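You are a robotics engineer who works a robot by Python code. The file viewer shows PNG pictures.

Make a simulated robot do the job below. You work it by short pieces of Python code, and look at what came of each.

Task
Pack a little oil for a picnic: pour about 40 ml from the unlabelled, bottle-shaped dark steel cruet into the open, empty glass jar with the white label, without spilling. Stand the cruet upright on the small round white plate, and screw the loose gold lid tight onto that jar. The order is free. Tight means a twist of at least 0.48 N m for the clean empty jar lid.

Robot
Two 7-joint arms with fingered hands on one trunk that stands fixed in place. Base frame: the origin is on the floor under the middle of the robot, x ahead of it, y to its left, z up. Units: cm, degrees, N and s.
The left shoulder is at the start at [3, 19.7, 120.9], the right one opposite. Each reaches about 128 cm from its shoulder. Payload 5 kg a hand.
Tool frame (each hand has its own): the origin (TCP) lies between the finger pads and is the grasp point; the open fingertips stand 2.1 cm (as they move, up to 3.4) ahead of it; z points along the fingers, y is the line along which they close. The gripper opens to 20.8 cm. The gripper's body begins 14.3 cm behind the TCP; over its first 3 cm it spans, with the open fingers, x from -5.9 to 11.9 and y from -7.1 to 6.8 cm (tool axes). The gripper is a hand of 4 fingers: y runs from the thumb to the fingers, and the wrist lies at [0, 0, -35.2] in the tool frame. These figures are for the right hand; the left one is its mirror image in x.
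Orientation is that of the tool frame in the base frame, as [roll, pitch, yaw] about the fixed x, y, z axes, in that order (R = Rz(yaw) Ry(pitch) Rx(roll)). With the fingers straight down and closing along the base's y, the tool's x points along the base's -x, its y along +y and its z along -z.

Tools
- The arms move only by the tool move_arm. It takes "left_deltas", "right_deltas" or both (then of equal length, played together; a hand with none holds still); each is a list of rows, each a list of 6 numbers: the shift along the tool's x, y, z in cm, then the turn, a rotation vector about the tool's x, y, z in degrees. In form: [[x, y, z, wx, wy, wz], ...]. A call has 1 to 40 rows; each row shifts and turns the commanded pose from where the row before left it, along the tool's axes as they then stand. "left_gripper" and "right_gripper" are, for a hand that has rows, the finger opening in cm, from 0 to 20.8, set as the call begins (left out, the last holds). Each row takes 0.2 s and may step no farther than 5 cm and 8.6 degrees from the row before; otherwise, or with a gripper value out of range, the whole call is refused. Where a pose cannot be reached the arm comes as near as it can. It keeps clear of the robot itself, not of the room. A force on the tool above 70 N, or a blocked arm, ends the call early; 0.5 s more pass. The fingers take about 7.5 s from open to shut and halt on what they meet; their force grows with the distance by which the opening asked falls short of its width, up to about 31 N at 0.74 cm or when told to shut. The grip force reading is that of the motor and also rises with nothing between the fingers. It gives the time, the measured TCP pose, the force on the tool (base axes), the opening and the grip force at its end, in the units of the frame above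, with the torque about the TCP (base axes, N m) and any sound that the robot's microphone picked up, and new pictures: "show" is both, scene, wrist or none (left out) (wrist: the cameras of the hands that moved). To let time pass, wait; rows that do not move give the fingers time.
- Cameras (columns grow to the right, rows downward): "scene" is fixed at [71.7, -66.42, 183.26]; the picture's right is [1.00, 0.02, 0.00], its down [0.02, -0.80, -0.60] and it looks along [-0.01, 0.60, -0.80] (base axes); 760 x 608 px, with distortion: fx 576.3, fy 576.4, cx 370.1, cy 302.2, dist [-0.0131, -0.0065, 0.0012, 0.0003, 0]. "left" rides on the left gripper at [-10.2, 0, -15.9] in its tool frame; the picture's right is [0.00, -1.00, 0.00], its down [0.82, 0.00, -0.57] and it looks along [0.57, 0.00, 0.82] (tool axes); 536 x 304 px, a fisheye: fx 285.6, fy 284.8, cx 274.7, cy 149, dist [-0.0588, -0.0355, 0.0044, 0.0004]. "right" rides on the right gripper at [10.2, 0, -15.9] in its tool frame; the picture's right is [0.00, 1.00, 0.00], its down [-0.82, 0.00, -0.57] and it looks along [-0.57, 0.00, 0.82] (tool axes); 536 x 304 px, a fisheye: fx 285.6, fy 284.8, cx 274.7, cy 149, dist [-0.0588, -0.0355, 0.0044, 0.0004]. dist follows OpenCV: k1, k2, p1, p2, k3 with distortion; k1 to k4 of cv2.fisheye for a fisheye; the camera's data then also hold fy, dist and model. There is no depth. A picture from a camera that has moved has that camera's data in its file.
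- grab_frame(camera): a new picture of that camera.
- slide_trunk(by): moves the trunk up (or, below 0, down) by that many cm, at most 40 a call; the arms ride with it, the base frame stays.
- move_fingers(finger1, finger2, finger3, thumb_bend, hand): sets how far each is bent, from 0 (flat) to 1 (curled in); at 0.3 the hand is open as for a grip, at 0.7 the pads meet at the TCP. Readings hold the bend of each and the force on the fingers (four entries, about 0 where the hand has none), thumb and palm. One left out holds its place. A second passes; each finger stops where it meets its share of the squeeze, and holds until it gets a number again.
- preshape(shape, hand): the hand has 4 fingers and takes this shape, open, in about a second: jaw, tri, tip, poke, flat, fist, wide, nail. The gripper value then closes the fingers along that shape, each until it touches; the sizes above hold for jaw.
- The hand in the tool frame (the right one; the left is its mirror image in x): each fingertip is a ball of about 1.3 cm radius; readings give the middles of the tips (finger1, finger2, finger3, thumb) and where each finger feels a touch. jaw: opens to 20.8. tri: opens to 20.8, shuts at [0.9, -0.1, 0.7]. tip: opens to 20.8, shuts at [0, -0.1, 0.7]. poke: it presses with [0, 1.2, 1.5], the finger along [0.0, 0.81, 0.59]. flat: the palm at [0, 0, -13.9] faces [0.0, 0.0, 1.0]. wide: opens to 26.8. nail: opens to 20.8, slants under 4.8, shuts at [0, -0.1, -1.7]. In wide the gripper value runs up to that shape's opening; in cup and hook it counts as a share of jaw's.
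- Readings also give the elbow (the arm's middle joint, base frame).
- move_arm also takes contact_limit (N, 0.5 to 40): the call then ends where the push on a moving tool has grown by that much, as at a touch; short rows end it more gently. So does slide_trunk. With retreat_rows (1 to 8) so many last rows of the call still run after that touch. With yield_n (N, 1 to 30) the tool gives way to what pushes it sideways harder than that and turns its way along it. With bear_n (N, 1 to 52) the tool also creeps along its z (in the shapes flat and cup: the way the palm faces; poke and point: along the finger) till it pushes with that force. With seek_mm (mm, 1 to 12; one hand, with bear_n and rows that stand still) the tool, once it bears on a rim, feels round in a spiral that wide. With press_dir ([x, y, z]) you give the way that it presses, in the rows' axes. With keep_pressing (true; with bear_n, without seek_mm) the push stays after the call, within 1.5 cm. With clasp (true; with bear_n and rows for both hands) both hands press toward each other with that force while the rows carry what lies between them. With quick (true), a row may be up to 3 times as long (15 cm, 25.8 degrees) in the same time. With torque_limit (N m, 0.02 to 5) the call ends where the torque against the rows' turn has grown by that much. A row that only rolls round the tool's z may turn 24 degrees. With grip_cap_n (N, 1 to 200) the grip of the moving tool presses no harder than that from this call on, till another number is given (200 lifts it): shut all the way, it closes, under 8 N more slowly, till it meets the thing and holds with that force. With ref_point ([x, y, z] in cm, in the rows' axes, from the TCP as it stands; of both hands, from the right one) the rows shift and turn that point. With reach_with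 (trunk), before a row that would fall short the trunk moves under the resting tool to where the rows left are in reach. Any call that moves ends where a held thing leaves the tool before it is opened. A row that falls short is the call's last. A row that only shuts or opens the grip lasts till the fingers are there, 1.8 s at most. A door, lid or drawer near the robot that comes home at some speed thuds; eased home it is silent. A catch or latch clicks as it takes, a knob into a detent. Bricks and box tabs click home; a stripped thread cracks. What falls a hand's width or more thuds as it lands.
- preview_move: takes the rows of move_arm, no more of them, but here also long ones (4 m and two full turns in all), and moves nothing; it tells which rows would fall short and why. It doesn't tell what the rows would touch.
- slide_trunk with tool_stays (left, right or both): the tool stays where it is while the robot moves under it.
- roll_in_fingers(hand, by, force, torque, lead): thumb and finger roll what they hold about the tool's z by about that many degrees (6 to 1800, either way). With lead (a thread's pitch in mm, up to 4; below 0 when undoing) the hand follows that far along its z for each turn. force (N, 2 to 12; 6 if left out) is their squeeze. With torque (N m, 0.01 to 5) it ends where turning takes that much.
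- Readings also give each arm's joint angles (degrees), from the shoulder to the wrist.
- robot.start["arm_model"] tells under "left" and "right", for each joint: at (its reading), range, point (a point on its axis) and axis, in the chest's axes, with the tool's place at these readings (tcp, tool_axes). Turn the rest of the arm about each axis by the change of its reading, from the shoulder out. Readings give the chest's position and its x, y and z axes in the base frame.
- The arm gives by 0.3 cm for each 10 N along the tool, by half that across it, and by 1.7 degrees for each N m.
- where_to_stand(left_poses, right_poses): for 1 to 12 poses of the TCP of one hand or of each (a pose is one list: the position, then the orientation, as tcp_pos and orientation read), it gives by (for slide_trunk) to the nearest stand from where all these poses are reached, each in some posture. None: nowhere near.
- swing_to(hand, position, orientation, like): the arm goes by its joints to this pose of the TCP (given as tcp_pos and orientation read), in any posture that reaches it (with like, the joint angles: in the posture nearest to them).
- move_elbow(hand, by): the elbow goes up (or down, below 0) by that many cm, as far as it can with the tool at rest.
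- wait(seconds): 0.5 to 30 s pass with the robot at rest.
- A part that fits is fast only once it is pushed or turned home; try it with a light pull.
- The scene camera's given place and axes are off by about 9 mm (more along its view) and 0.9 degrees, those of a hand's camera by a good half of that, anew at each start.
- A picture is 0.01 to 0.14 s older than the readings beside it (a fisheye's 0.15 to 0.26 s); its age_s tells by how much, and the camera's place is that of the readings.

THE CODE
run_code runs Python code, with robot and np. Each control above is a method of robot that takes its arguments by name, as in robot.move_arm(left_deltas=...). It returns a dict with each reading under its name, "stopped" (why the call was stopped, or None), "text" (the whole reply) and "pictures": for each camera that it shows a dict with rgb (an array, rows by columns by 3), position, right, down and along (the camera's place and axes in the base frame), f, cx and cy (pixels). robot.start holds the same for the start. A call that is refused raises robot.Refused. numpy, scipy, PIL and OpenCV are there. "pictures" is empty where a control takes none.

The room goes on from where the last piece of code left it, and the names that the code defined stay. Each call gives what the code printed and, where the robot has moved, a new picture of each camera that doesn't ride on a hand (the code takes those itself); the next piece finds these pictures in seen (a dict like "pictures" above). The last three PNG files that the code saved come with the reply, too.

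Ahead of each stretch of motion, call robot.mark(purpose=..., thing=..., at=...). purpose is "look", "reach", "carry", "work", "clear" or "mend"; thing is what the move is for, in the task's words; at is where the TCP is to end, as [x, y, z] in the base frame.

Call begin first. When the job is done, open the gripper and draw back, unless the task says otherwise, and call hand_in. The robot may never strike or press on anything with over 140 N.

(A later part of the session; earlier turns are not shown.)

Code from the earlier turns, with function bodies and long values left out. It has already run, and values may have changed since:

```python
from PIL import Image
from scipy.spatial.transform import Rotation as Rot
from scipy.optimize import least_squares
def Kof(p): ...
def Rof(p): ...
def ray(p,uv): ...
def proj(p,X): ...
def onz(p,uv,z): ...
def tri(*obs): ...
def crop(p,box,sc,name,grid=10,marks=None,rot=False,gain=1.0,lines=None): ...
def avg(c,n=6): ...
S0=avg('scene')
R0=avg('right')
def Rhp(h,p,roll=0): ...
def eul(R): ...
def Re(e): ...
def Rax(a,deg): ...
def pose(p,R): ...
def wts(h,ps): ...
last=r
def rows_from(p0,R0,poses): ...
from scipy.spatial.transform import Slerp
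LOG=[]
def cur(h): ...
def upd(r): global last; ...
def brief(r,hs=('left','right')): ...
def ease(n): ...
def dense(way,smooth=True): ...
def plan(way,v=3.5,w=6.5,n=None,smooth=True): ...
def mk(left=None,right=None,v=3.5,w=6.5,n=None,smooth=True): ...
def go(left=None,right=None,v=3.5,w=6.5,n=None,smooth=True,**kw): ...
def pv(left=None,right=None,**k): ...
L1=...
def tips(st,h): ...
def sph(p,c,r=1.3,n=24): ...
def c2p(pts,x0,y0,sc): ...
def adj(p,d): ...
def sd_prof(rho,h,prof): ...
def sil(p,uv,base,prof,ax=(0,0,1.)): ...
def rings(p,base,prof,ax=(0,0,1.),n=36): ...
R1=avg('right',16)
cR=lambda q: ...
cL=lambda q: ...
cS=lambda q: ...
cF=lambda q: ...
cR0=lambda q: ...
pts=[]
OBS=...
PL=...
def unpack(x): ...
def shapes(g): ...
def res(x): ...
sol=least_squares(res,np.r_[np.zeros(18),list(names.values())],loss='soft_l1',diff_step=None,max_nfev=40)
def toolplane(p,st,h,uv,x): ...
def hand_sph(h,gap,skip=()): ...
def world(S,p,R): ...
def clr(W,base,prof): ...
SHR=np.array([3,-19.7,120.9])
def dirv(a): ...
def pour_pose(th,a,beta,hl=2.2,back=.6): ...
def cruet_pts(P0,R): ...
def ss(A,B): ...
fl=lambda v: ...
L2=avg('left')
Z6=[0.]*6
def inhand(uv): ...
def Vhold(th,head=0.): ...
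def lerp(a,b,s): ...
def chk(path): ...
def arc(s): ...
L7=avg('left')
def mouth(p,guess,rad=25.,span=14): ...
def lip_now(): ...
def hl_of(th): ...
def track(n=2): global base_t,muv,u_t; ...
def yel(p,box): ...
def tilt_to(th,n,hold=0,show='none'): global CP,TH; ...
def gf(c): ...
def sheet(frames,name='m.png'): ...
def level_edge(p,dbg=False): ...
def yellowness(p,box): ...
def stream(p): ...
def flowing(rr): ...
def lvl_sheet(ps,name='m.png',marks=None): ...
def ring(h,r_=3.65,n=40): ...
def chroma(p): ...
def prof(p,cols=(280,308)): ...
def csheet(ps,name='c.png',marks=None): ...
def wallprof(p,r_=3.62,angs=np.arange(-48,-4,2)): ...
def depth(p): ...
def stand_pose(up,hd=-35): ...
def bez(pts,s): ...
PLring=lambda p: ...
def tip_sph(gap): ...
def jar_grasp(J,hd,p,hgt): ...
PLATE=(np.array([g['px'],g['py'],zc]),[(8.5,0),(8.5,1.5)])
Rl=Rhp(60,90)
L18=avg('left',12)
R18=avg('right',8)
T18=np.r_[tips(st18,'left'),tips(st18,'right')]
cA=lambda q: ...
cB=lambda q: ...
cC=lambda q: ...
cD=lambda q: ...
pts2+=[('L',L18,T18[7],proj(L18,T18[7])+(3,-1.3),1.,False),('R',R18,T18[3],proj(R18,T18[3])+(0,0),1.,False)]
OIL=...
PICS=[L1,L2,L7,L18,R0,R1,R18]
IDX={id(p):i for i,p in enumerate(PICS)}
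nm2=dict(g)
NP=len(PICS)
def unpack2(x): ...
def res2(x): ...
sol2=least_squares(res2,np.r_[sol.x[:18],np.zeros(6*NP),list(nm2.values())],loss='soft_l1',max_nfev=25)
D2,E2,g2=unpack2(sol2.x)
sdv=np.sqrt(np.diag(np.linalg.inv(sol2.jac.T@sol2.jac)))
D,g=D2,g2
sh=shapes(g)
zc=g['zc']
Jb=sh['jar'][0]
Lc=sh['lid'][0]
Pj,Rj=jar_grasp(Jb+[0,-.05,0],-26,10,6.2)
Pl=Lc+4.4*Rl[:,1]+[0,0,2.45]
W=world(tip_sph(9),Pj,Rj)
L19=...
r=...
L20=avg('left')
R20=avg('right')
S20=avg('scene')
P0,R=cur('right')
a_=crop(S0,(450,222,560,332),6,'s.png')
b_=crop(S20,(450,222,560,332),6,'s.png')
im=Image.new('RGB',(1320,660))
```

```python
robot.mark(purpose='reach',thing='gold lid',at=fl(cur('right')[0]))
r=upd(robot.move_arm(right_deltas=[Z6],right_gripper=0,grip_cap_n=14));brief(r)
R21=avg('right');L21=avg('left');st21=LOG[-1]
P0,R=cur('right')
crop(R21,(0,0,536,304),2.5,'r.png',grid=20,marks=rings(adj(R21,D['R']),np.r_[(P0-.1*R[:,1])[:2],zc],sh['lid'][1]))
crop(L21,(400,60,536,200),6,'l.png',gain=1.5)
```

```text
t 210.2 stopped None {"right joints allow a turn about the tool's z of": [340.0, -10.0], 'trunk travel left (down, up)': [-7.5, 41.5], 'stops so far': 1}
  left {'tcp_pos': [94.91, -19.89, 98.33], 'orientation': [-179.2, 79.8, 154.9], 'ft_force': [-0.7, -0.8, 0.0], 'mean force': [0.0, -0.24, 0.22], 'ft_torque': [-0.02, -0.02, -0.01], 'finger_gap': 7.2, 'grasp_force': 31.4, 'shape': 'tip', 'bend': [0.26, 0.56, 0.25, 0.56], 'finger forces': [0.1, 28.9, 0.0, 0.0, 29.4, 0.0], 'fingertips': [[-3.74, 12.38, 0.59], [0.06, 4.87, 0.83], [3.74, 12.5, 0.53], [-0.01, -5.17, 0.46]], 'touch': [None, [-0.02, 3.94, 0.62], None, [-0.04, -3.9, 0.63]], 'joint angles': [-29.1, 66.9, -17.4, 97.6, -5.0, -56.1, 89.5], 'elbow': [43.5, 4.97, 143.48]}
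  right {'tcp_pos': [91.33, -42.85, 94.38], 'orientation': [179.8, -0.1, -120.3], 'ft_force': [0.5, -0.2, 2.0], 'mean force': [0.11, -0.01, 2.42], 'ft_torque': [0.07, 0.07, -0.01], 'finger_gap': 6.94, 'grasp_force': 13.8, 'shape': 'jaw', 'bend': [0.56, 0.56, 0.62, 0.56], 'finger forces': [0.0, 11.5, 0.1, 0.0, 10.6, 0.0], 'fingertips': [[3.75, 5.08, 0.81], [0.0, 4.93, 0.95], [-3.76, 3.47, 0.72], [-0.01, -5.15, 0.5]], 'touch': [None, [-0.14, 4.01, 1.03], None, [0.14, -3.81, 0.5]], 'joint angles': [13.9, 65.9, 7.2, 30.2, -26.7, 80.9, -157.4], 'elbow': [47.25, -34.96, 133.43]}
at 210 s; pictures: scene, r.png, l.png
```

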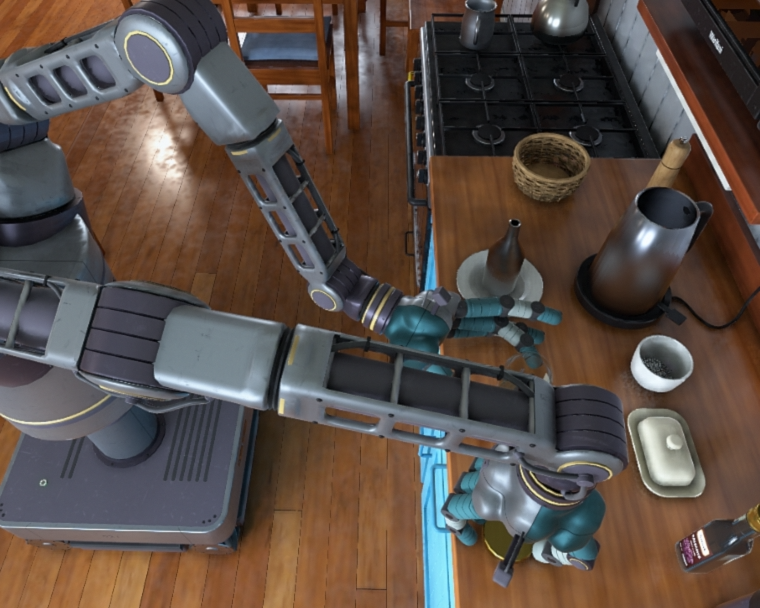

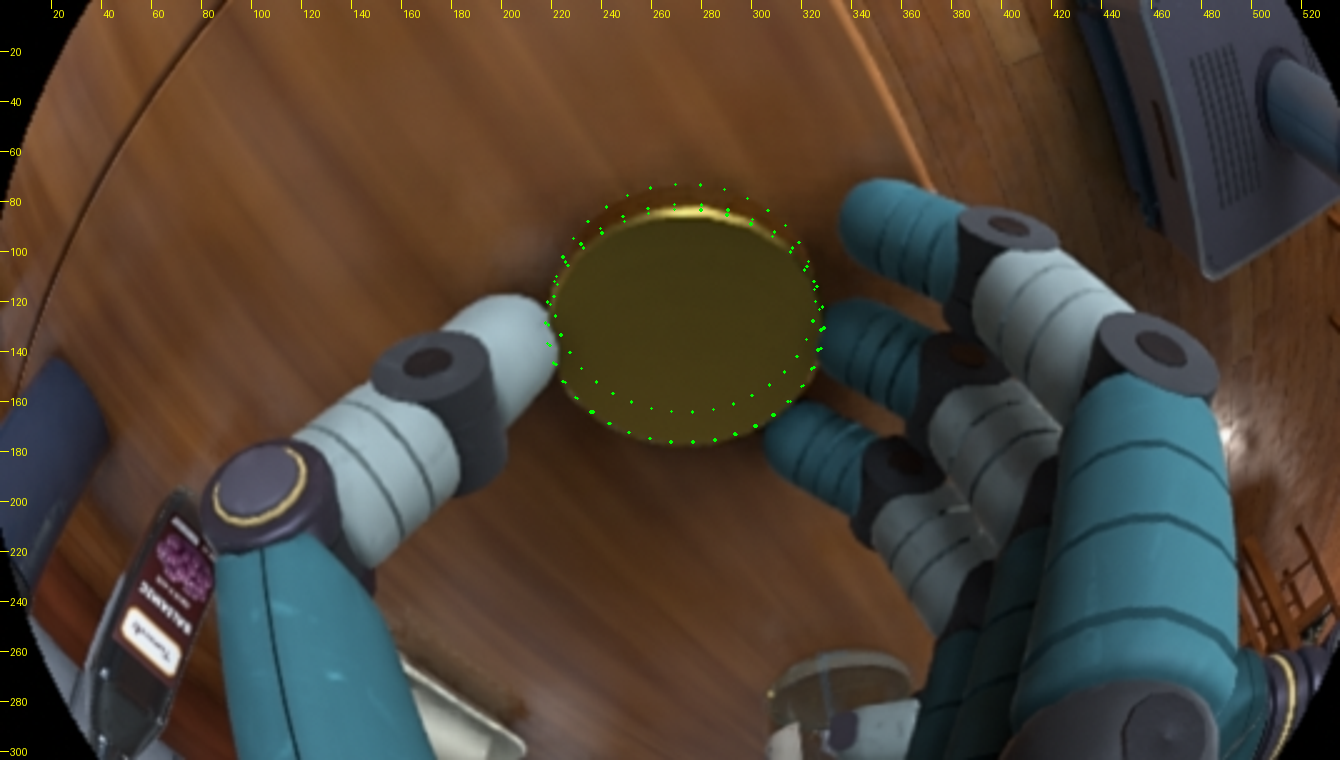

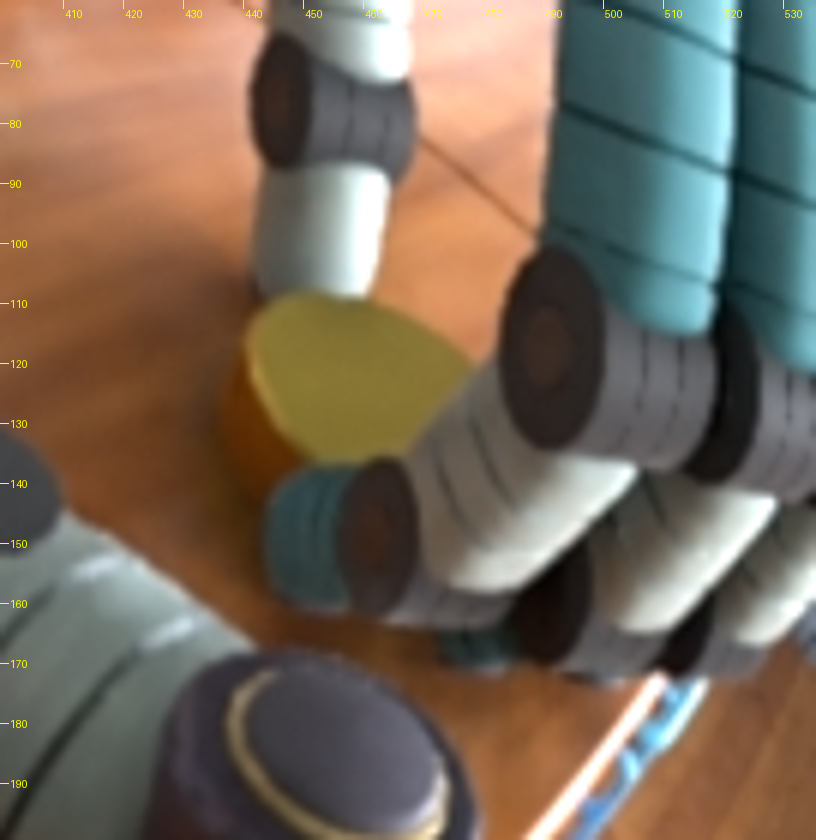

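```python
PL0,RL0=cur('left');PR0,RR0=cur('right')
lid_t=np.array([-.02,-.08,2.4])
jar_t=RL0.T@(Jb-PL0);jax_t=RL0.T@[0,0,1.]
shift=np.array([-3.8,-1.0,0]);J2=Jb+shift
N=18
pathL=[(bez([PL0,PL0+[0,0,1.],PL0+shift+[0,0,1.],PL0+shift+[0,0,.02]],s),RL0) for s in ease(12)];pathL+=[pathL[-1]]*(N-12)
Rs_=Rhp(66,90);Pabove=J2+[0,0,g['jH']+1.5]-Rs_@lid_t
sl=Slerp([0,1],Rot.from_matrix([RR0,Rs_]))
pathR=[(bez([PR0,PR0+[-1.5,0,13],Pabove+[-1.5,-16,2],Pabove],s),sl(min(s,1)).as_matrix()) for s in ease(N)**1.15]
for q,q2 in zip(pathL,pathR):
    W=world(tip_sph(7.6),*q);W2=world(hand_sph('right',7.6),*q2);Jn=q[0]+q[1]@jar_t
    print(q2[0].round(1),np.round([clr(W,*PLATE).min(),ss(W,W2),clr(W2,Jn,sh['jar'][1]).min(),np.linalg.norm(q2[0]-35.2*q2[1][:,2]-SHR-[0,0,1.5])],1))
a=dict(left_deltas=rows_from(PL0,RL0,pathL),right_deltas=rows_from(PR0,RR0,pathR))
print(np.abs(np.array(a['right_deltas'])).max(0))
print(robot.preview_move(left_deltas=a['left_deltas']+[Z6]*12,right_deltas=a['right_deltas']+[[0,0,2.9,0,0,0]]+[[0,0,0,0,0,29]]*11)['text'])
```

```text
[ 91.3 -42.8  94.6] [ 0.9  6.6 12.3 91.7]
[ 91.2 -42.8  95.5] [ 1.   6.7 12.3 91.7]
[ 91.  -42.8  97.1] [ 1.1  6.8 12.3 91.7]
[ 90.8 -42.5  98.9] [ 1.2  6.8 12.  91.6]
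[ 90.7 -42.2 100.6] [ 1.2  6.7 11.5 91.6]
[ 90.5 -41.7 102.2] [ 1.2  6.6 10.9 91.6]
[ 90.4 -41.  103.5] [ 1.2  6.6 10.1 91.6]
[ 90.4 -40.1 104.7] [ 1.2  6.5  9.3 91.5]
[ 90.4 -39.  105.7] [ 1.   6.2  8.4 91.4]
[ 90.4 -37.6 106.5] [ 0.9  5.9  7.3 91.3]
[ 90.5 -36.  107. ] [ 0.8  5.5  6.1 91.2]
[ 90.6 -34.1 107.4] [ 0.8  5.1  4.9 91.1]
[ 90.8 -31.9 107.6] [ 0.8  5.   3.6 91. ]
[ 91.  -29.4 107.6] [ 0.8  4.8  2.7 90.8]
[ 91.2 -26.5 107.5] [ 0.8  4.4  2.3 90.8]
[ 91.5 -23.8 107.2] [ 0.8  4.1  2.2 90.8]
[ 91.6 -21.9 107. ] [ 0.8  3.5  2.2 90.8]
[ 91.7 -21.2 106.9] [ 0.8  3.2  2.2 90.9]
[2.68938679 0.99056178 1.80561074 0.01518923 0.0065777  0.46612993]
every row is in reach
left fingertips at the last pose, as now bent (base frame): [[97.7, -10.3, 101.8], [94.0, -16.8, 98.2], [96.5, -9.6, 94.6], [89.3, -25.7, 98.2]]
right fingertips at the last pose, as now bent (base frame): [[87.9, -26.1, 103.2], [87.0, -22.5, 103.1], [87.3, -18.6, 103.2], [96.6, -19.6, 103.5]]
at 210 s; pictures: scene
```

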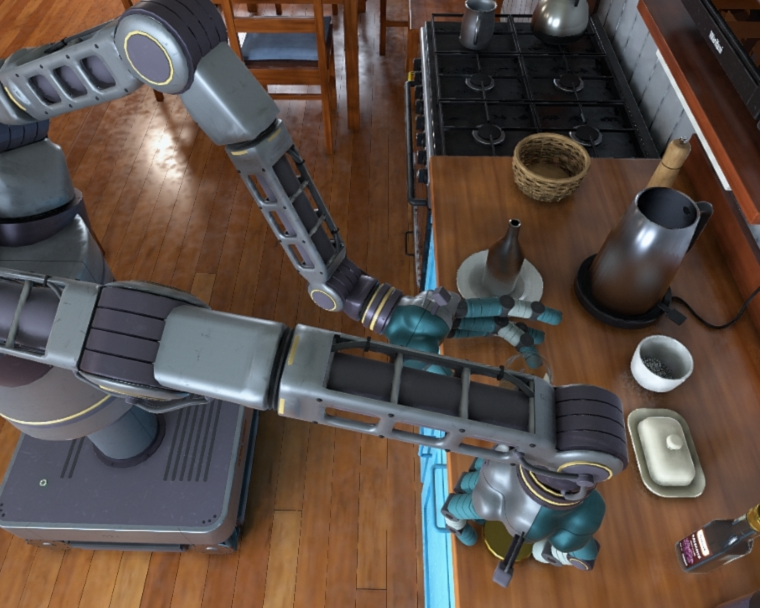

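```python
robot.mark(purpose='carry',thing='gold lid onto the glass jar',at=fl(Pabove))
r=upd(robot.move_arm(**a));brief(r)
L22=avg('left',10);R22=avg('right',10);st22=LOG[-1]
def lidring(p,st=None):
    P0,R=cur('right');return rings(p,P0+R@lid_t,[(g['lr'],0),(g['lr'],g['lh'])],-R[:,2])
PL1,RL1=cur('left');Jn=PL1+RL1@jar_t;print(Jn,cur('right')[0]+cur('right')[1]@lid_t)
crop(L22,(170,0,400,240),5,'l.png',grid=20,marks=np.r_[rings(adj(L22,D['L']),Jn,sh['jar'][1][2:]+[(g['ro'],g['ho'])]),lidring(adj(L22,D['L']))],gain=1.5)
crop(R22,(170,20,400,220),5,'r.png',grid=20,marks=np.r_[rings(adj(R22,D['R']),Jn,sh['jar'][1][2:]+[(g['ro'],g['ho'])]),lidring(adj(R22,D['R']))],gain=1.5)
```

```text
t 214.3 stopped None {"left joints allow a turn about the tool's z of": [70.0, -200.0], "right joints allow a turn about the tool's z of": [330.0, -20.0], 'trunk travel left (down, up)': [-7.5, 41.5], 'stops so far': 1}
  left {'tcp_pos': [91.26, -20.9, 98.34], 'orientation': [179.1, 80.1, 153.5], 'ft_force': [0.4, -0.1, -1.9], 'ft_torque': [0.03, 0.02, -0.01], 'finger_gap': 7.2, 'grasp_force': 30.7, 'shape': 'tip', 'bend': [0.26, 0.56, 0.25, 0.56], 'finger forces': [0.0, 29.0, 0.0, 0.0, 29.1, 0.0], 'fingertips': [[-3.74, 12.38, 0.59], [0.06, 4.87, 0.83], [3.74, 12.5, 0.53], [-0.01, -5.17, 0.46]], 'touch': [None, [0.03, 3.99, 0.72], None, [0.03, -3.89, 0.56]], 'joint angles': [-30.9, 65.8, -16.4, 102.8, -2.3, -59.8, 87.1], 'elbow': [42.67, 4.0, 144.86]}
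  right {'tcp_pos': [91.68, -20.99, 106.76], 'orientation': [-179.8, 0.2, -113.8], 'ft_force': [-0.8, 0.3, 0.4], 'ft_torque': [-0.01, 0.05, 0.02], 'finger_gap': 6.79, 'grasp_force': 14.2, 'shape': 'jaw', 'bend': [0.56, 0.56, 0.62, 0.56], 'finger forces': [0.0, 11.5, 0.4, 0.1, 11.8, 0.0], 'fingertips': [[3.71, 4.98, 0.81], [0.0, 4.93, 0.95], [-3.74, 3.23, 0.74], [-0.01, -5.01, 0.51]], 'touch': [None, [-0.12, 3.87, 0.86], [-2.77, 2.52, 0.6], [0.06, -3.69, 0.6]], 'joint angles': [-1.4, 60.1, 8.0, 36.3, -27.1, 85.8, -148.2], 'elbow': [46.96, -24.88, 141.86]}
[ 91.97371111 -21.22035643  91.92821515] [ 91.77231263 -20.99970088 104.36037831]
at 214 s; pictures: scene, l.png, r.png
```

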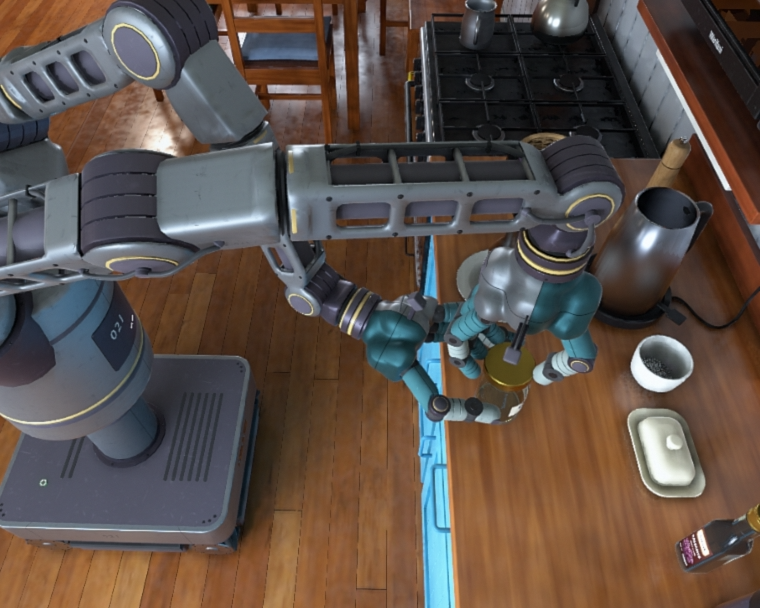

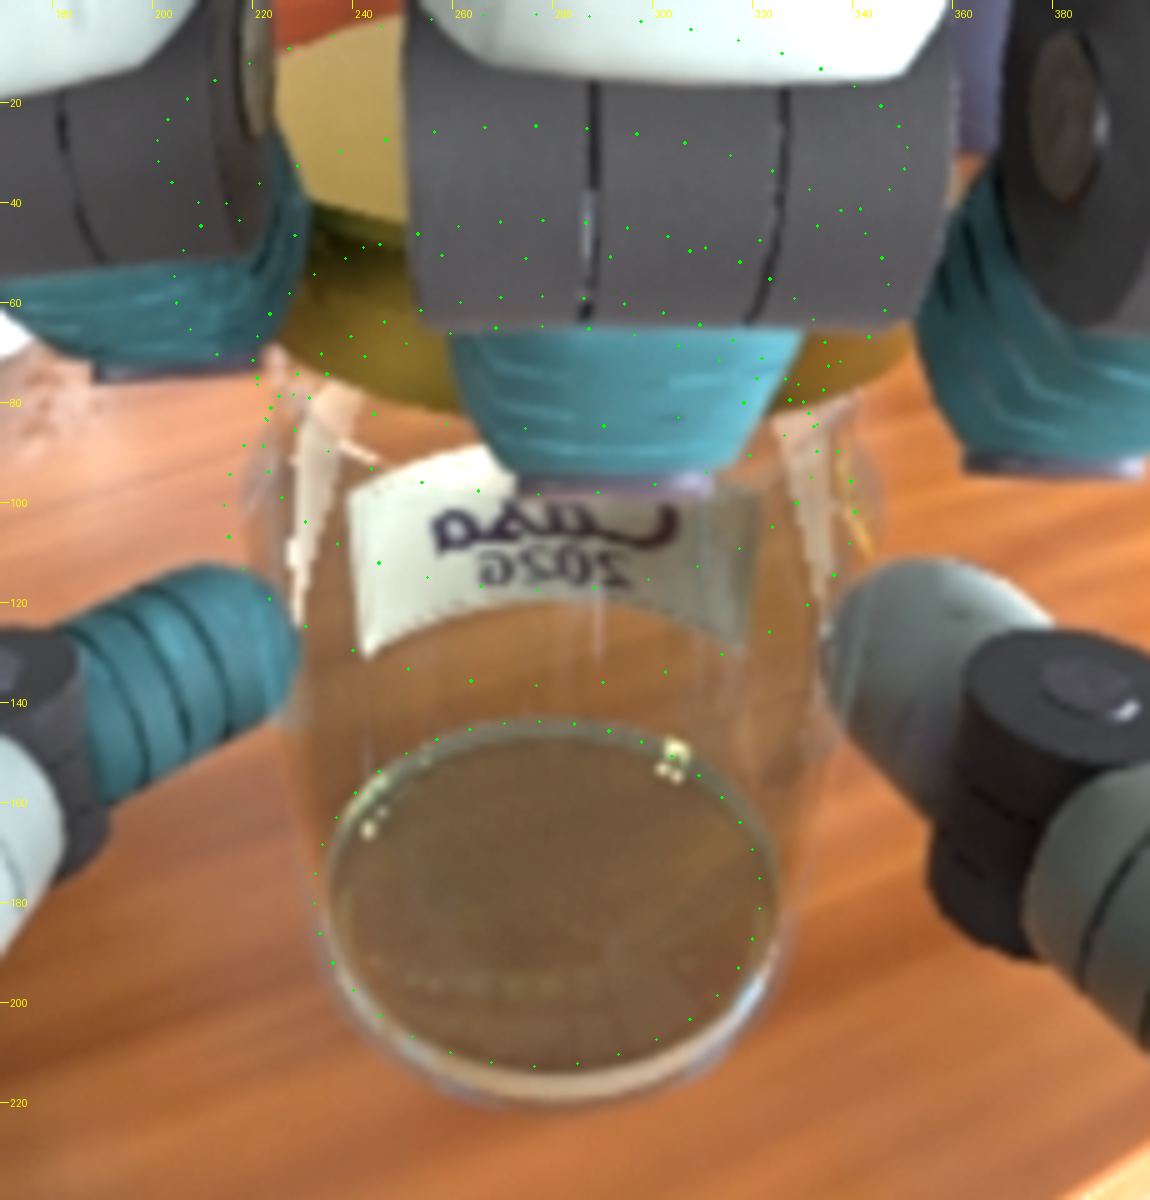

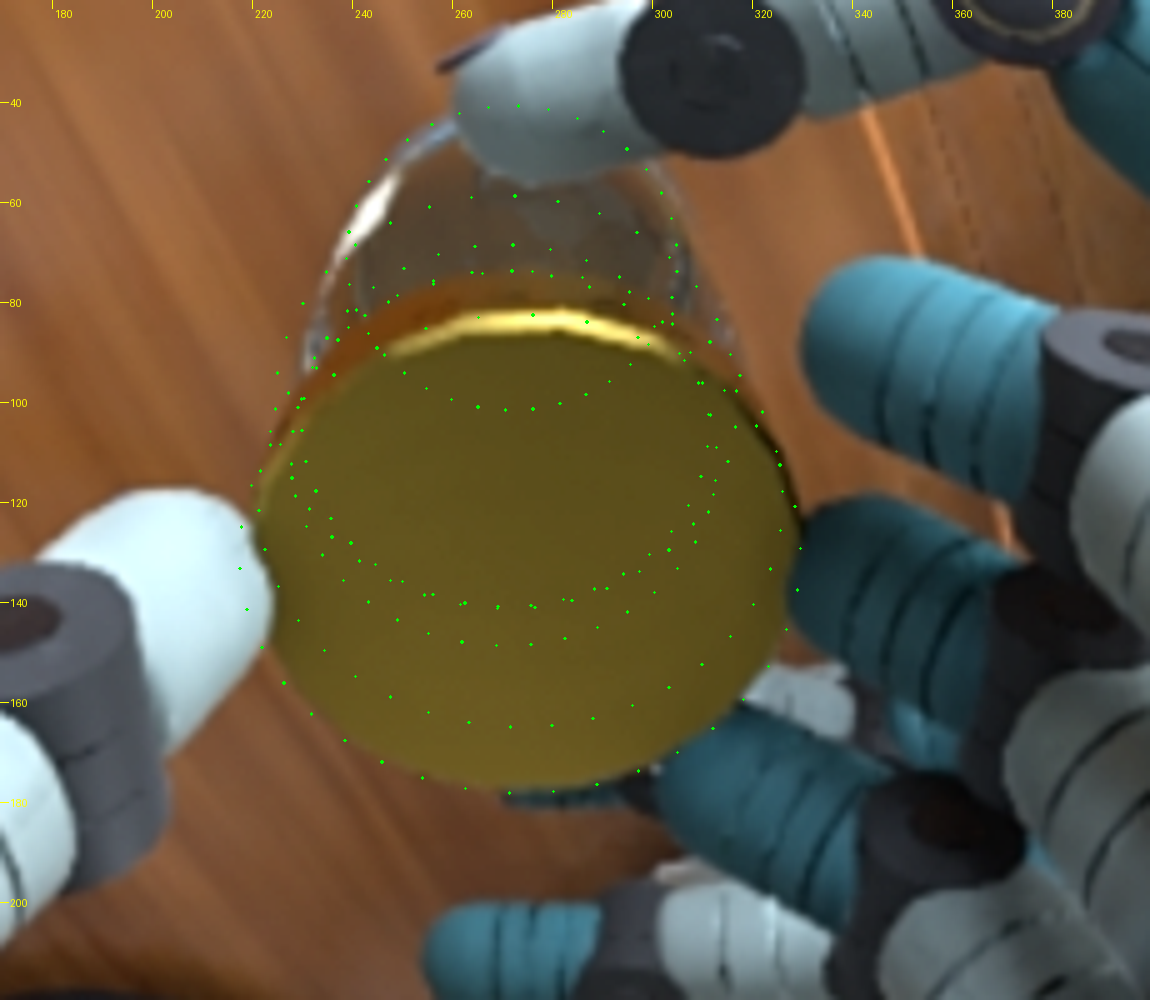

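```python
robot.mark(purpose='carry',thing='glass jar with the white label',at=fl(PL1-[0,0,.1]))
dn=RL1.T@[0,0,-.06]
r=upd(robot.move_arm(left_deltas=[fl(dn)+[0,0,0]]*5,contact_limit=3));brief(r,['left'])
PR1,RR1=cur('right')
robot.mark(purpose='carry',thing='gold lid onto the glass jar',at=fl(PR1-[0,0,2.2]))
dz=np.cumsum([.4,.4,.3]+[.15]*13)
path=[(PR1-.12*RR1[:,1]*min(1,d)+[0,0,-d],RR1) for d in dz]
r=upd(robot.move_arm(right_deltas=rows_from(PR1,RR1,path),contact_limit=3));brief(r)
def snap(tag=''):
    global Lx,Rx
    Lx=avg('left',6);Rx=avg('right',6)
    crop(Lx,(170,0,400,240),4,'l.png',grid=20,gain=1.5);crop(Rx,(170,20,400,220),4,'r.png',grid=20,marks=lidring(adj(Rx,D['R'])),gain=1.5)
    print('lid bottom over rim',(cur('right')[0]+cur('right')[1]@lid_t-J2-[0,0,g['jH']]).round(2))
snap()
```

```text
t 215.5 stopped stopped in row 4 (left hand): the force on the tool changed by as much as was asked; the commanded pose now lies on the row's line, as far along as the tool got {"left joints allow a turn about the tool's z of": [70.0, -200.0], 'trunk travel left (down, up)': [-7.5, 41.5], 'stops so far': 1}
  left {'tcp_pos': [91.22, -20.89, 98.31], 'orientation': [179.4, 80.1, 153.5], 'ft_force': [-0.1, 0.3, -1.0], 'ft_torque': [0.0, 0.02, 0.01], 'finger_gap': 7.25, 'grasp_force': 31.0, 'shape': 'tip', 'bend': [0.26, 0.56, 0.25, 0.56], 'finger forces': [0.0, 29.5, 0.0, 0.0, 29.7, 0.0], 'fingertips': [[-3.74, 12.38, 0.59], [0.06, 4.87, 0.83], [3.74, 12.5, 0.53], [-0.01, -5.17, 0.46]], 'touch': [None, [0.07, 3.96, 0.55], None, [0.01, -3.87, 0.58]], 'joint angles': [-31.3, 65.9, -16.8, 102.8, -2.3, -59.8, 87.6], 'elbow': [42.5, 3.86, 145.0]}
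t 218.0 stopped stopped in row 10 (right hand): the force on the tool changed by as much as was asked; the commanded pose now lies on the row's line, as far along as the tool got {"right joints allow a turn about the tool's z of": [340.0, -20.0], 'trunk travel left (down, up)': [-7.5, 41.5], 'stops so far': 1}
  left {'tcp_pos': [90.93, -20.95, 98.39], 'orientation': [179.1, 80.1, 153.2], 'ft_force': [0.6, -1.0, 1.3], 'ft_torque': [-0.01, -0.03, 0.01], 'finger_gap': 7.25, 'grasp_force': 31.3, 'shape': 'tip', 'bend': [0.26, 0.56, 0.25, 0.56], 'finger forces': [0.0, 29.2, 0.0, 0.0, 30.0, 0.0], 'fingertips': [[-3.74, 12.38, 0.59], [0.06, 4.87, 0.83], [3.74, 12.5, 0.53], [-0.01, -5.17, 0.46]], 'touch': [None, [-0.03, 4.06, 0.69], None, [-0.06, -3.89, 0.6]], 'joint angles': [-31.3, 66.0, -16.8, 102.9, -2.3, -60.0, 87.5], 'elbow': [42.51, 3.7, 145.01]}
  right {'tcp_pos': [91.6, -21.09, 105.08], 'orientation': [180.0, 0.4, -113.8], 'ft_force': [-0.3, 0.2, 0.2], 'ft_torque': [0.03, 0.11, -0.01], 'finger_gap': 6.71, 'grasp_force': 13.7, 'shape': 'jaw', 'bend': [0.56, 0.56, 0.62, 0.56], 'finger forces': [0.0, 12.6, 0.1, 0.0, 12.6, 0.0], 'fingertips': [[3.71, 4.98, 0.81], [0.0, 4.93, 0.95], [-3.73, 3.34, 0.86], [-0.01, -5.01, 0.51]], 'touch': [None, [-0.1, 3.94, 0.88], None, [0.08, -3.86, 0.63]], 'joint angles': [-0.8, 60.6, 8.1, 37.4, -27.0, 84.4, -148.1], 'elbow': [46.63, -25.59, 140.92]}
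lid bottom over rim [-0.09  0.14 -0.35]
at 218 s; pictures: scene, l.png, r.png
```

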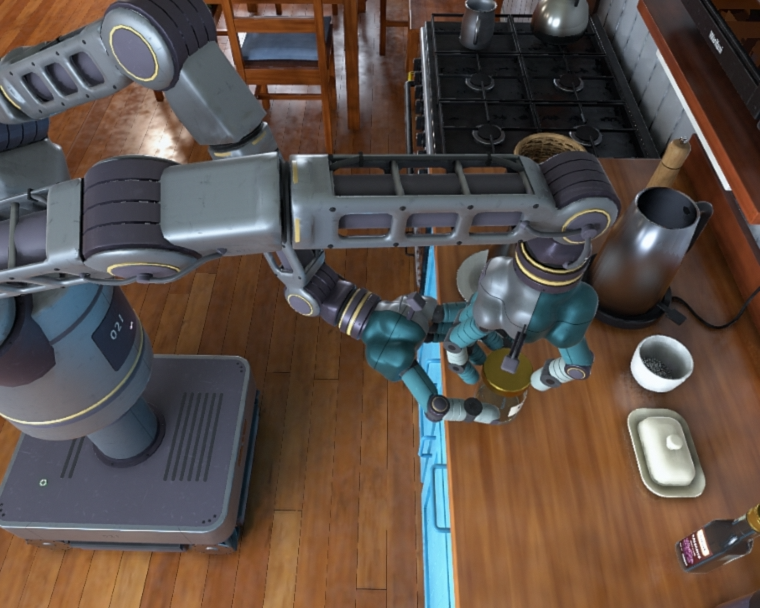

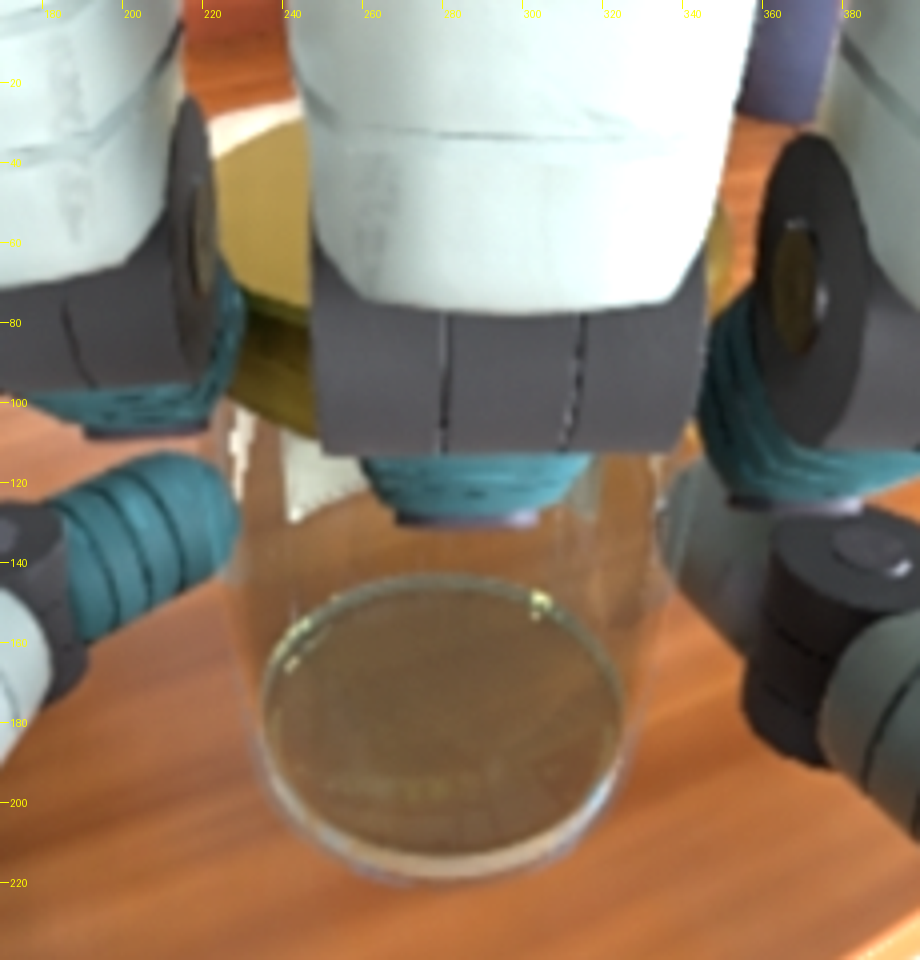

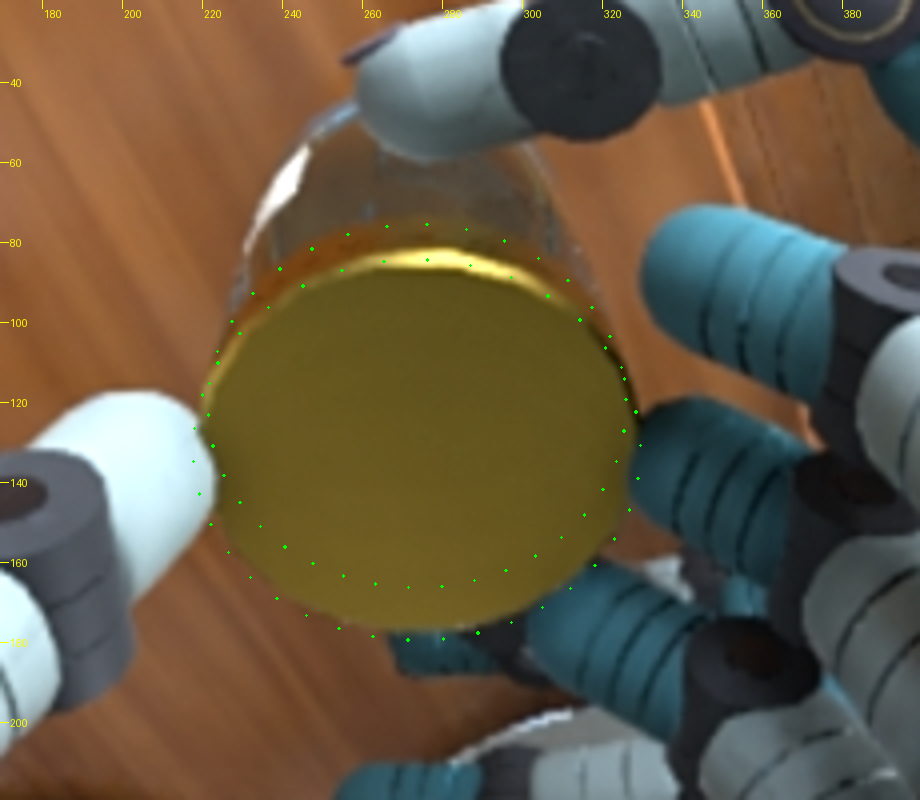

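```python
robot.mark(purpose='work',thing='screw the gold lid onto the glass jar',at=fl(cur('right')[0]-[0,0,.5]))
yaw0=last['right_orientation'][2];j70=last['right_joint angles'][6]
r=upd(robot.move_arm(right_deltas=[[0,0,0,0,0,w] for w in [3,7,10,12,12,12,12,12,12,8]],bear_n=5,torque_limit=.3));brief(r)
snap()
```

```text
t 220.6 stopped None {"right joints allow a turn about the tool's z of": [240.0, -130.0], 'trunk travel left (down, up)': [-7.5, 41.5], 'stops so far': 1}
  left {'tcp_pos': [90.91, -20.91, 98.36], 'orientation': [-179.6, 80.0, 154.4], 'ft_force': [-0.9, 1.5, -0.8], 'ft_torque': [-0.09, 0.04, -0.12], 'finger_gap': 7.25, 'grasp_force': 31.2, 'shape': 'tip', 'bend': [0.26, 0.56, 0.25, 0.56], 'finger forces': [0.0, 30.6, 0.1, 0.0, 29.8, 0.0], 'fingertips': [[-3.74, 12.38, 0.59], [0.06, 4.87, 0.83], [3.74, 12.5, 0.53], [-0.01, -5.17, 0.46]], 'touch': [None, [-0.04, 3.98, 0.7], None, [0.05, -3.88, 0.61]], 'joint angles': [-31.1, 65.9, -16.7, 102.9, -2.6, -60.0, 87.7], 'elbow': [42.6, 4.32, 144.81]}
  right {'tcp_pos': [91.68, -21.25, 104.98], 'orientation': [179.5, 0.2, 145.8], 'ft_force': [2.0, -2.0, 4.0], 'ft_torque': [0.13, -0.15, 0.08], 'finger_gap': 6.71, 'grasp_force': 14.1, 'shape': 'jaw', 'bend': [0.56, 0.56, 0.62, 0.56], 'finger forces': [0.1, 12.4, 0.1, 0.0, 13.5, 0.0], 'fingertips': [[3.71, 4.98, 0.81], [0.0, 4.93, 0.95], [-3.73, 3.34, 0.86], [-0.05, -5.11, 0.52]], 'touch': [None, [-0.11, 3.92, 0.88], None, [0.08, -3.78, 0.57]], 'joint angles': [-5.0, 60.0, -5.8, 38.6, -15.0, 81.8, -51.6], 'elbow': [46.43, -23.35, 142.48]}
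lid bottom over rim [-0.11 -0.09 -0.45]
at 221 s; pictures: scene, l.png, r.png
```

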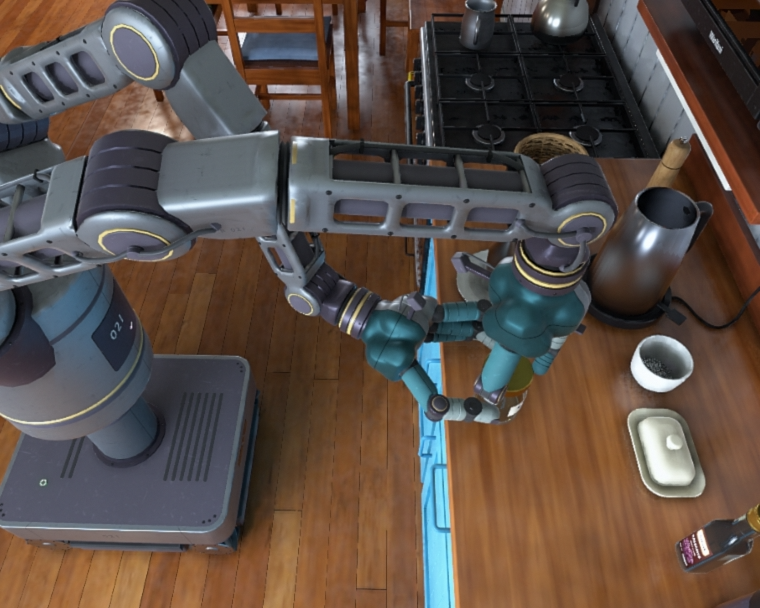

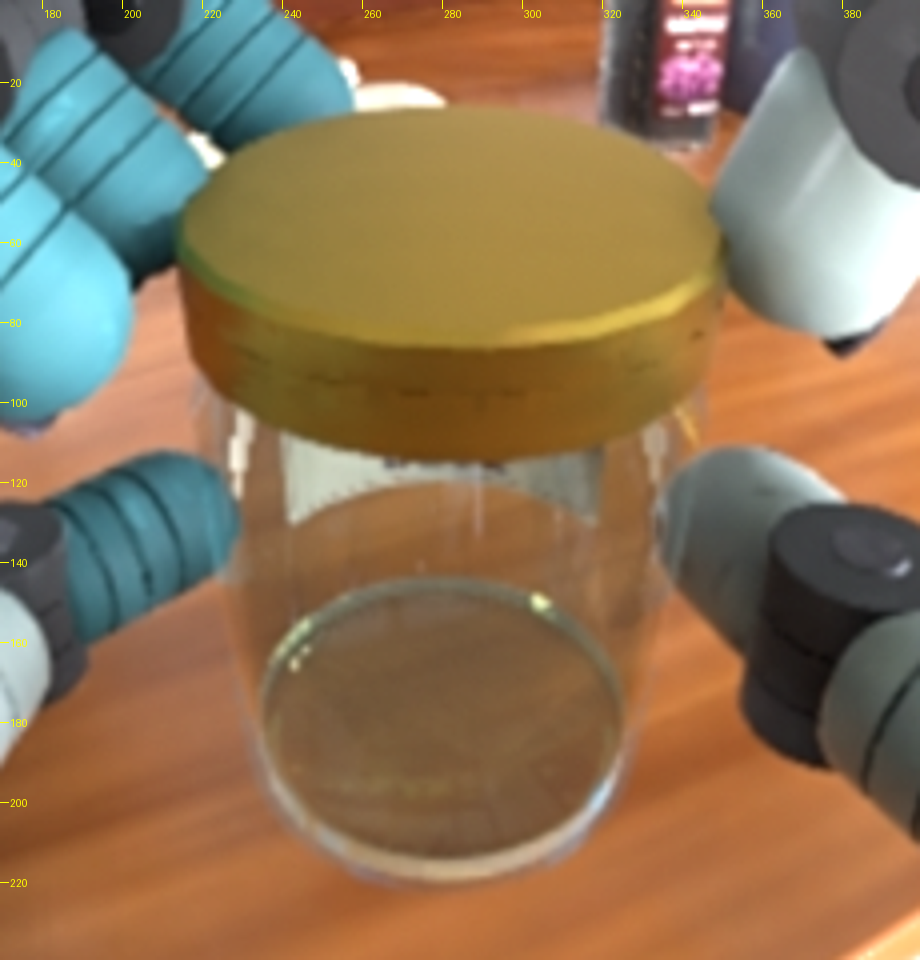

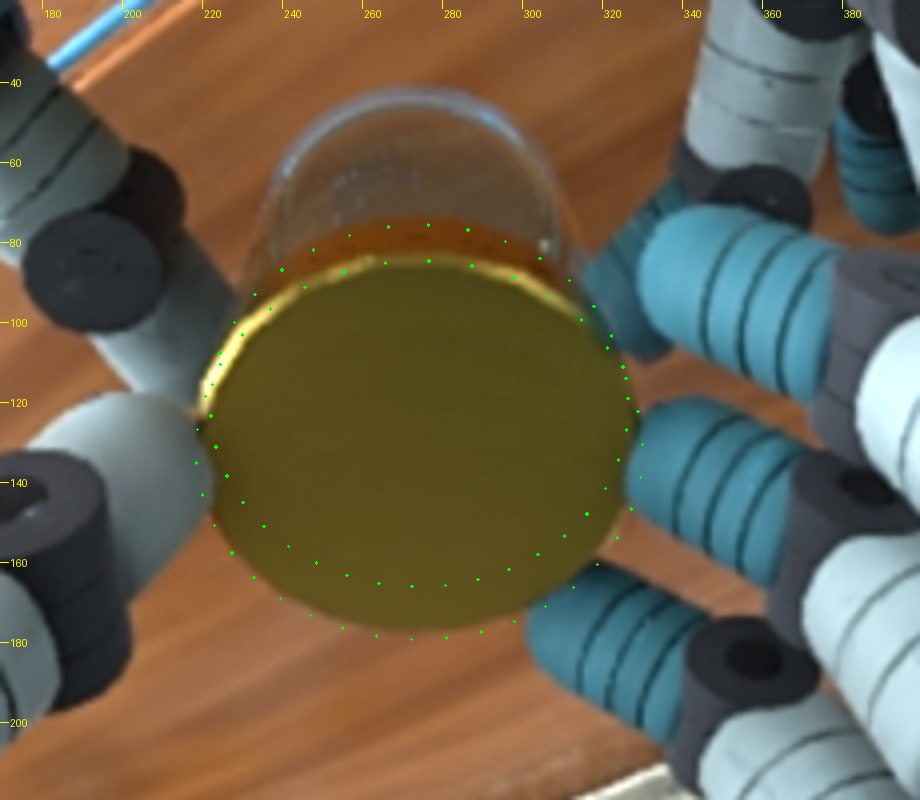

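```python
Lprev=Lx
r=upd(robot.move_arm(right_deltas=[[0,0,0,0,0,w] for w in [4,8]+[12]*9+[10,8]+[6]*15+[4]],bear_n=5,torque_limit=.25));brief(r)
snap()
```

```text
t 224.7 stopped stopped in row 18 (right hand): the torque grew by the amount asked; the commanded pose is now the measured one {"right joints allow a turn about the tool's z of": [80.0, -280.0], 'trunk travel left (down, up)': [-7.5, 41.5], 'stops so far': 1}
  left {'tcp_pos': [90.98, -20.95, 98.41], 'orientation': [177.5, 79.8, 151.0], 'ft_force': [1.0, 0.4, -0.3], 'ft_torque': [0.05, 0.0, 0.04], 'finger_gap': 7.22, 'grasp_force': 30.8, 'shape': 'tip', 'bend': [0.26, 0.56, 0.25, 0.56], 'finger forces': [0.0, 30.4, 0.0, 0.1, 28.9, 0.0], 'fingertips': [[-3.74, 12.38, 0.59], [-0.08, 5.1, 0.81], [3.71, 12.41, 0.59], [-0.04, -4.98, 0.47]], 'touch': [None, [-0.02, 3.97, 0.76], None, [0.03, -3.8, 0.6]], 'joint angles': [-31.0, 65.7, -16.9, 102.8, -3.4, -59.5, 87.6], 'elbow': [42.58, 4.3, 144.99]}
  right {'tcp_pos': [91.54, -21.16, 104.77], 'orientation': [179.8, 0.3, -12.5], 'ft_force': [-1.5, 0.6, 1.2], 'ft_torque': [-0.06, 0.0, -0.02], 'finger_gap': 6.72, 'grasp_force': 14.1, 'shape': 'jaw', 'bend': [0.56, 0.56, 0.62, 0.56], 'finger forces': [0.0, 12.5, 0.2, 0.0, 12.6, 0.1], 'fingertips': [[3.71, 4.98, 0.81], [0.0, 4.93, 0.95], [-3.73, 3.34, 0.86], [-0.05, -5.11, 0.52]], 'touch': [None, [-0.1, 3.89, 0.93], None, [0.11, -3.72, 0.59]], 'joint angles': [-12.0, 62.7, -28.8, 37.3, 5.2, 82.4, 100.0], 'elbow': [46.55, -19.43, 142.17]}
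lid bottom over rim [-0.25  0.15 -0.66]
at 225 s; pictures: scene, l.png, r.png
```

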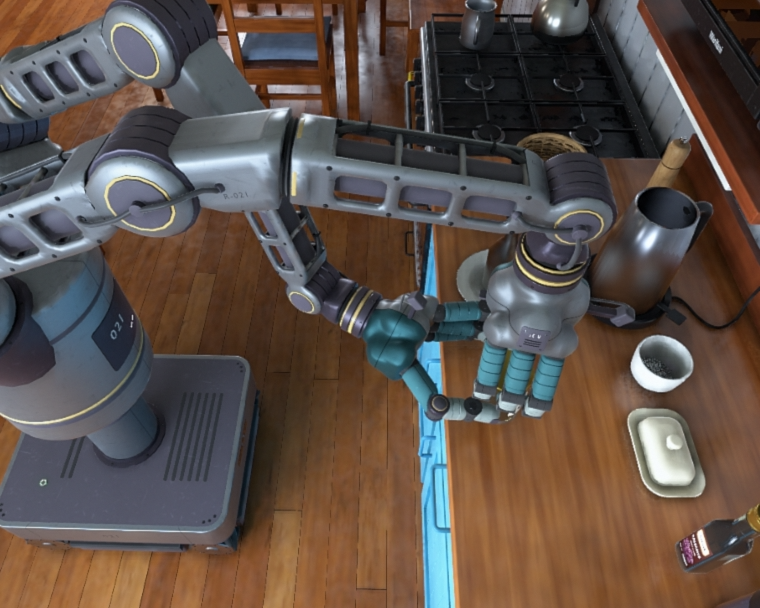

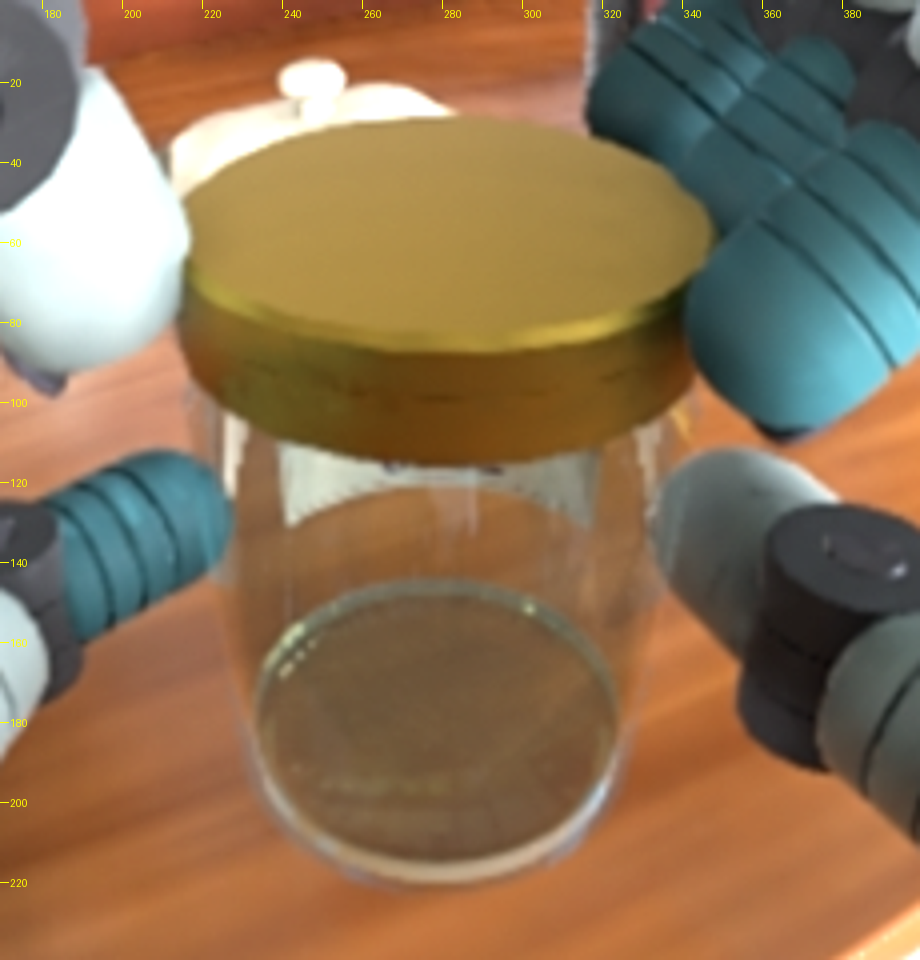

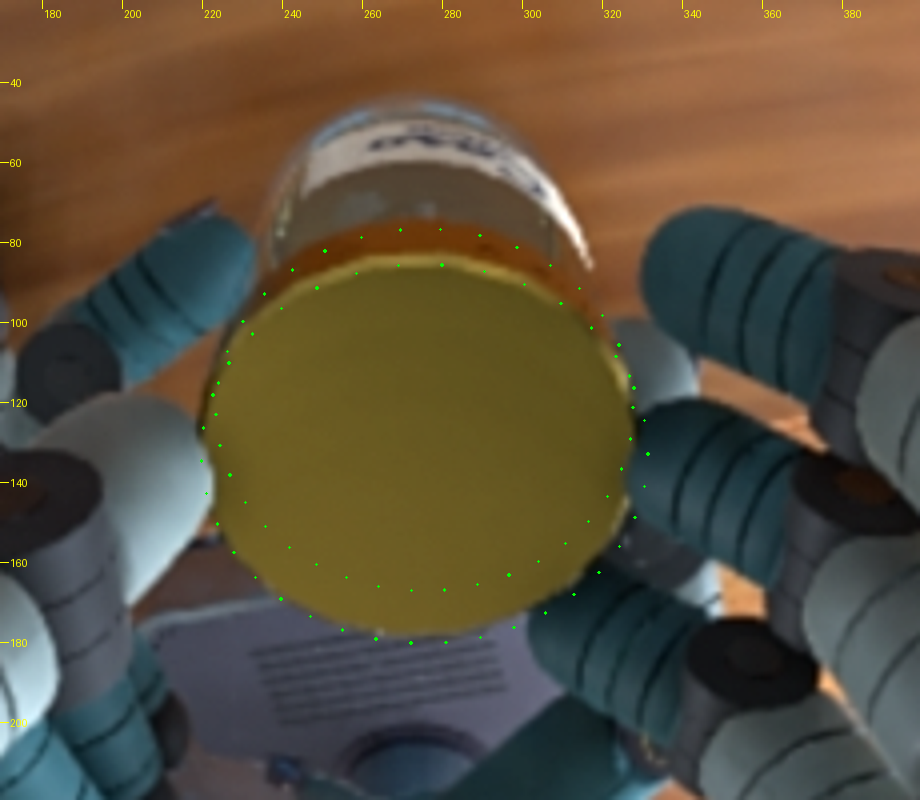

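```python
cE=lambda q:c2p(q,170,0,4)
def fitlid(p,uv,near_top):
    cam=adj(p,D['L']);pr=[(g['lr'],0),(g['lr'],g['lh']-.15),(g['lr']-.15,g['lh'])]
    def f(x):
        ax=np.array([x[3],x[4],1]);ax/=np.linalg.norm(ax)
        q=rings(cam,x[:3],[(g['lr'],g['lh']-.15)],ax,n=720)
        return np.r_[sil(cam,uv,x[:3],pr,ax),[np.linalg.norm(q-t,axis=1).min() for t in near_top]]
    s=least_squares(f,[*J2[:2],102.4,0,0]);return s.x[:3].round(2),np.degrees(s.x[3:]).round(1),s.fun.round(1)
print(fitlid(Lprev,cE([(460,105),(300,128),(600,128),(178,240),(190,350),(300,435),(450,460),(620,430),(722,280),(700,365)]),cE([(450,348)])))
print(fitlid(Lx,cE([(460,116),(300,137),(600,140),(690,197),(176,310),(200,380),(300,441),(450,465),(620,432),(690,378)]),cE([(450,353)])))
PL1,RL1=cur('left');print(PL1+RL1@jar_t,RL1@jax_t)
crop(L19,(200,20,360,150),7,'l.png',gain=1.2)
Sx=avg('scene');crop(Sx,(450,340,570,440),7,'s.png',gain=1.3)
```

```text
(array([ 91.79, -21.51, 102.37]), array([-0.1,  0.9]), array([ 0.4, -0.2,  0.3, -1. ,  0.3,  0.6,  0.8,  0.4, -0. , -0.6,  1.2]))
(array([ 91.99, -21.51, 102.36]), array([ 0.8, -0.3]), array([ 0.4, -0.3,  0.4, -0.6, -0.1, -0.3,  0. ,  0.8,  0.4, -0.2,  1. ]))
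[ 91.67363443 -21.23841587  91.99449656] [-0.00468925 -0.00905573  0.999948  ]
at 225 s; pictures: l.png, s.png
```

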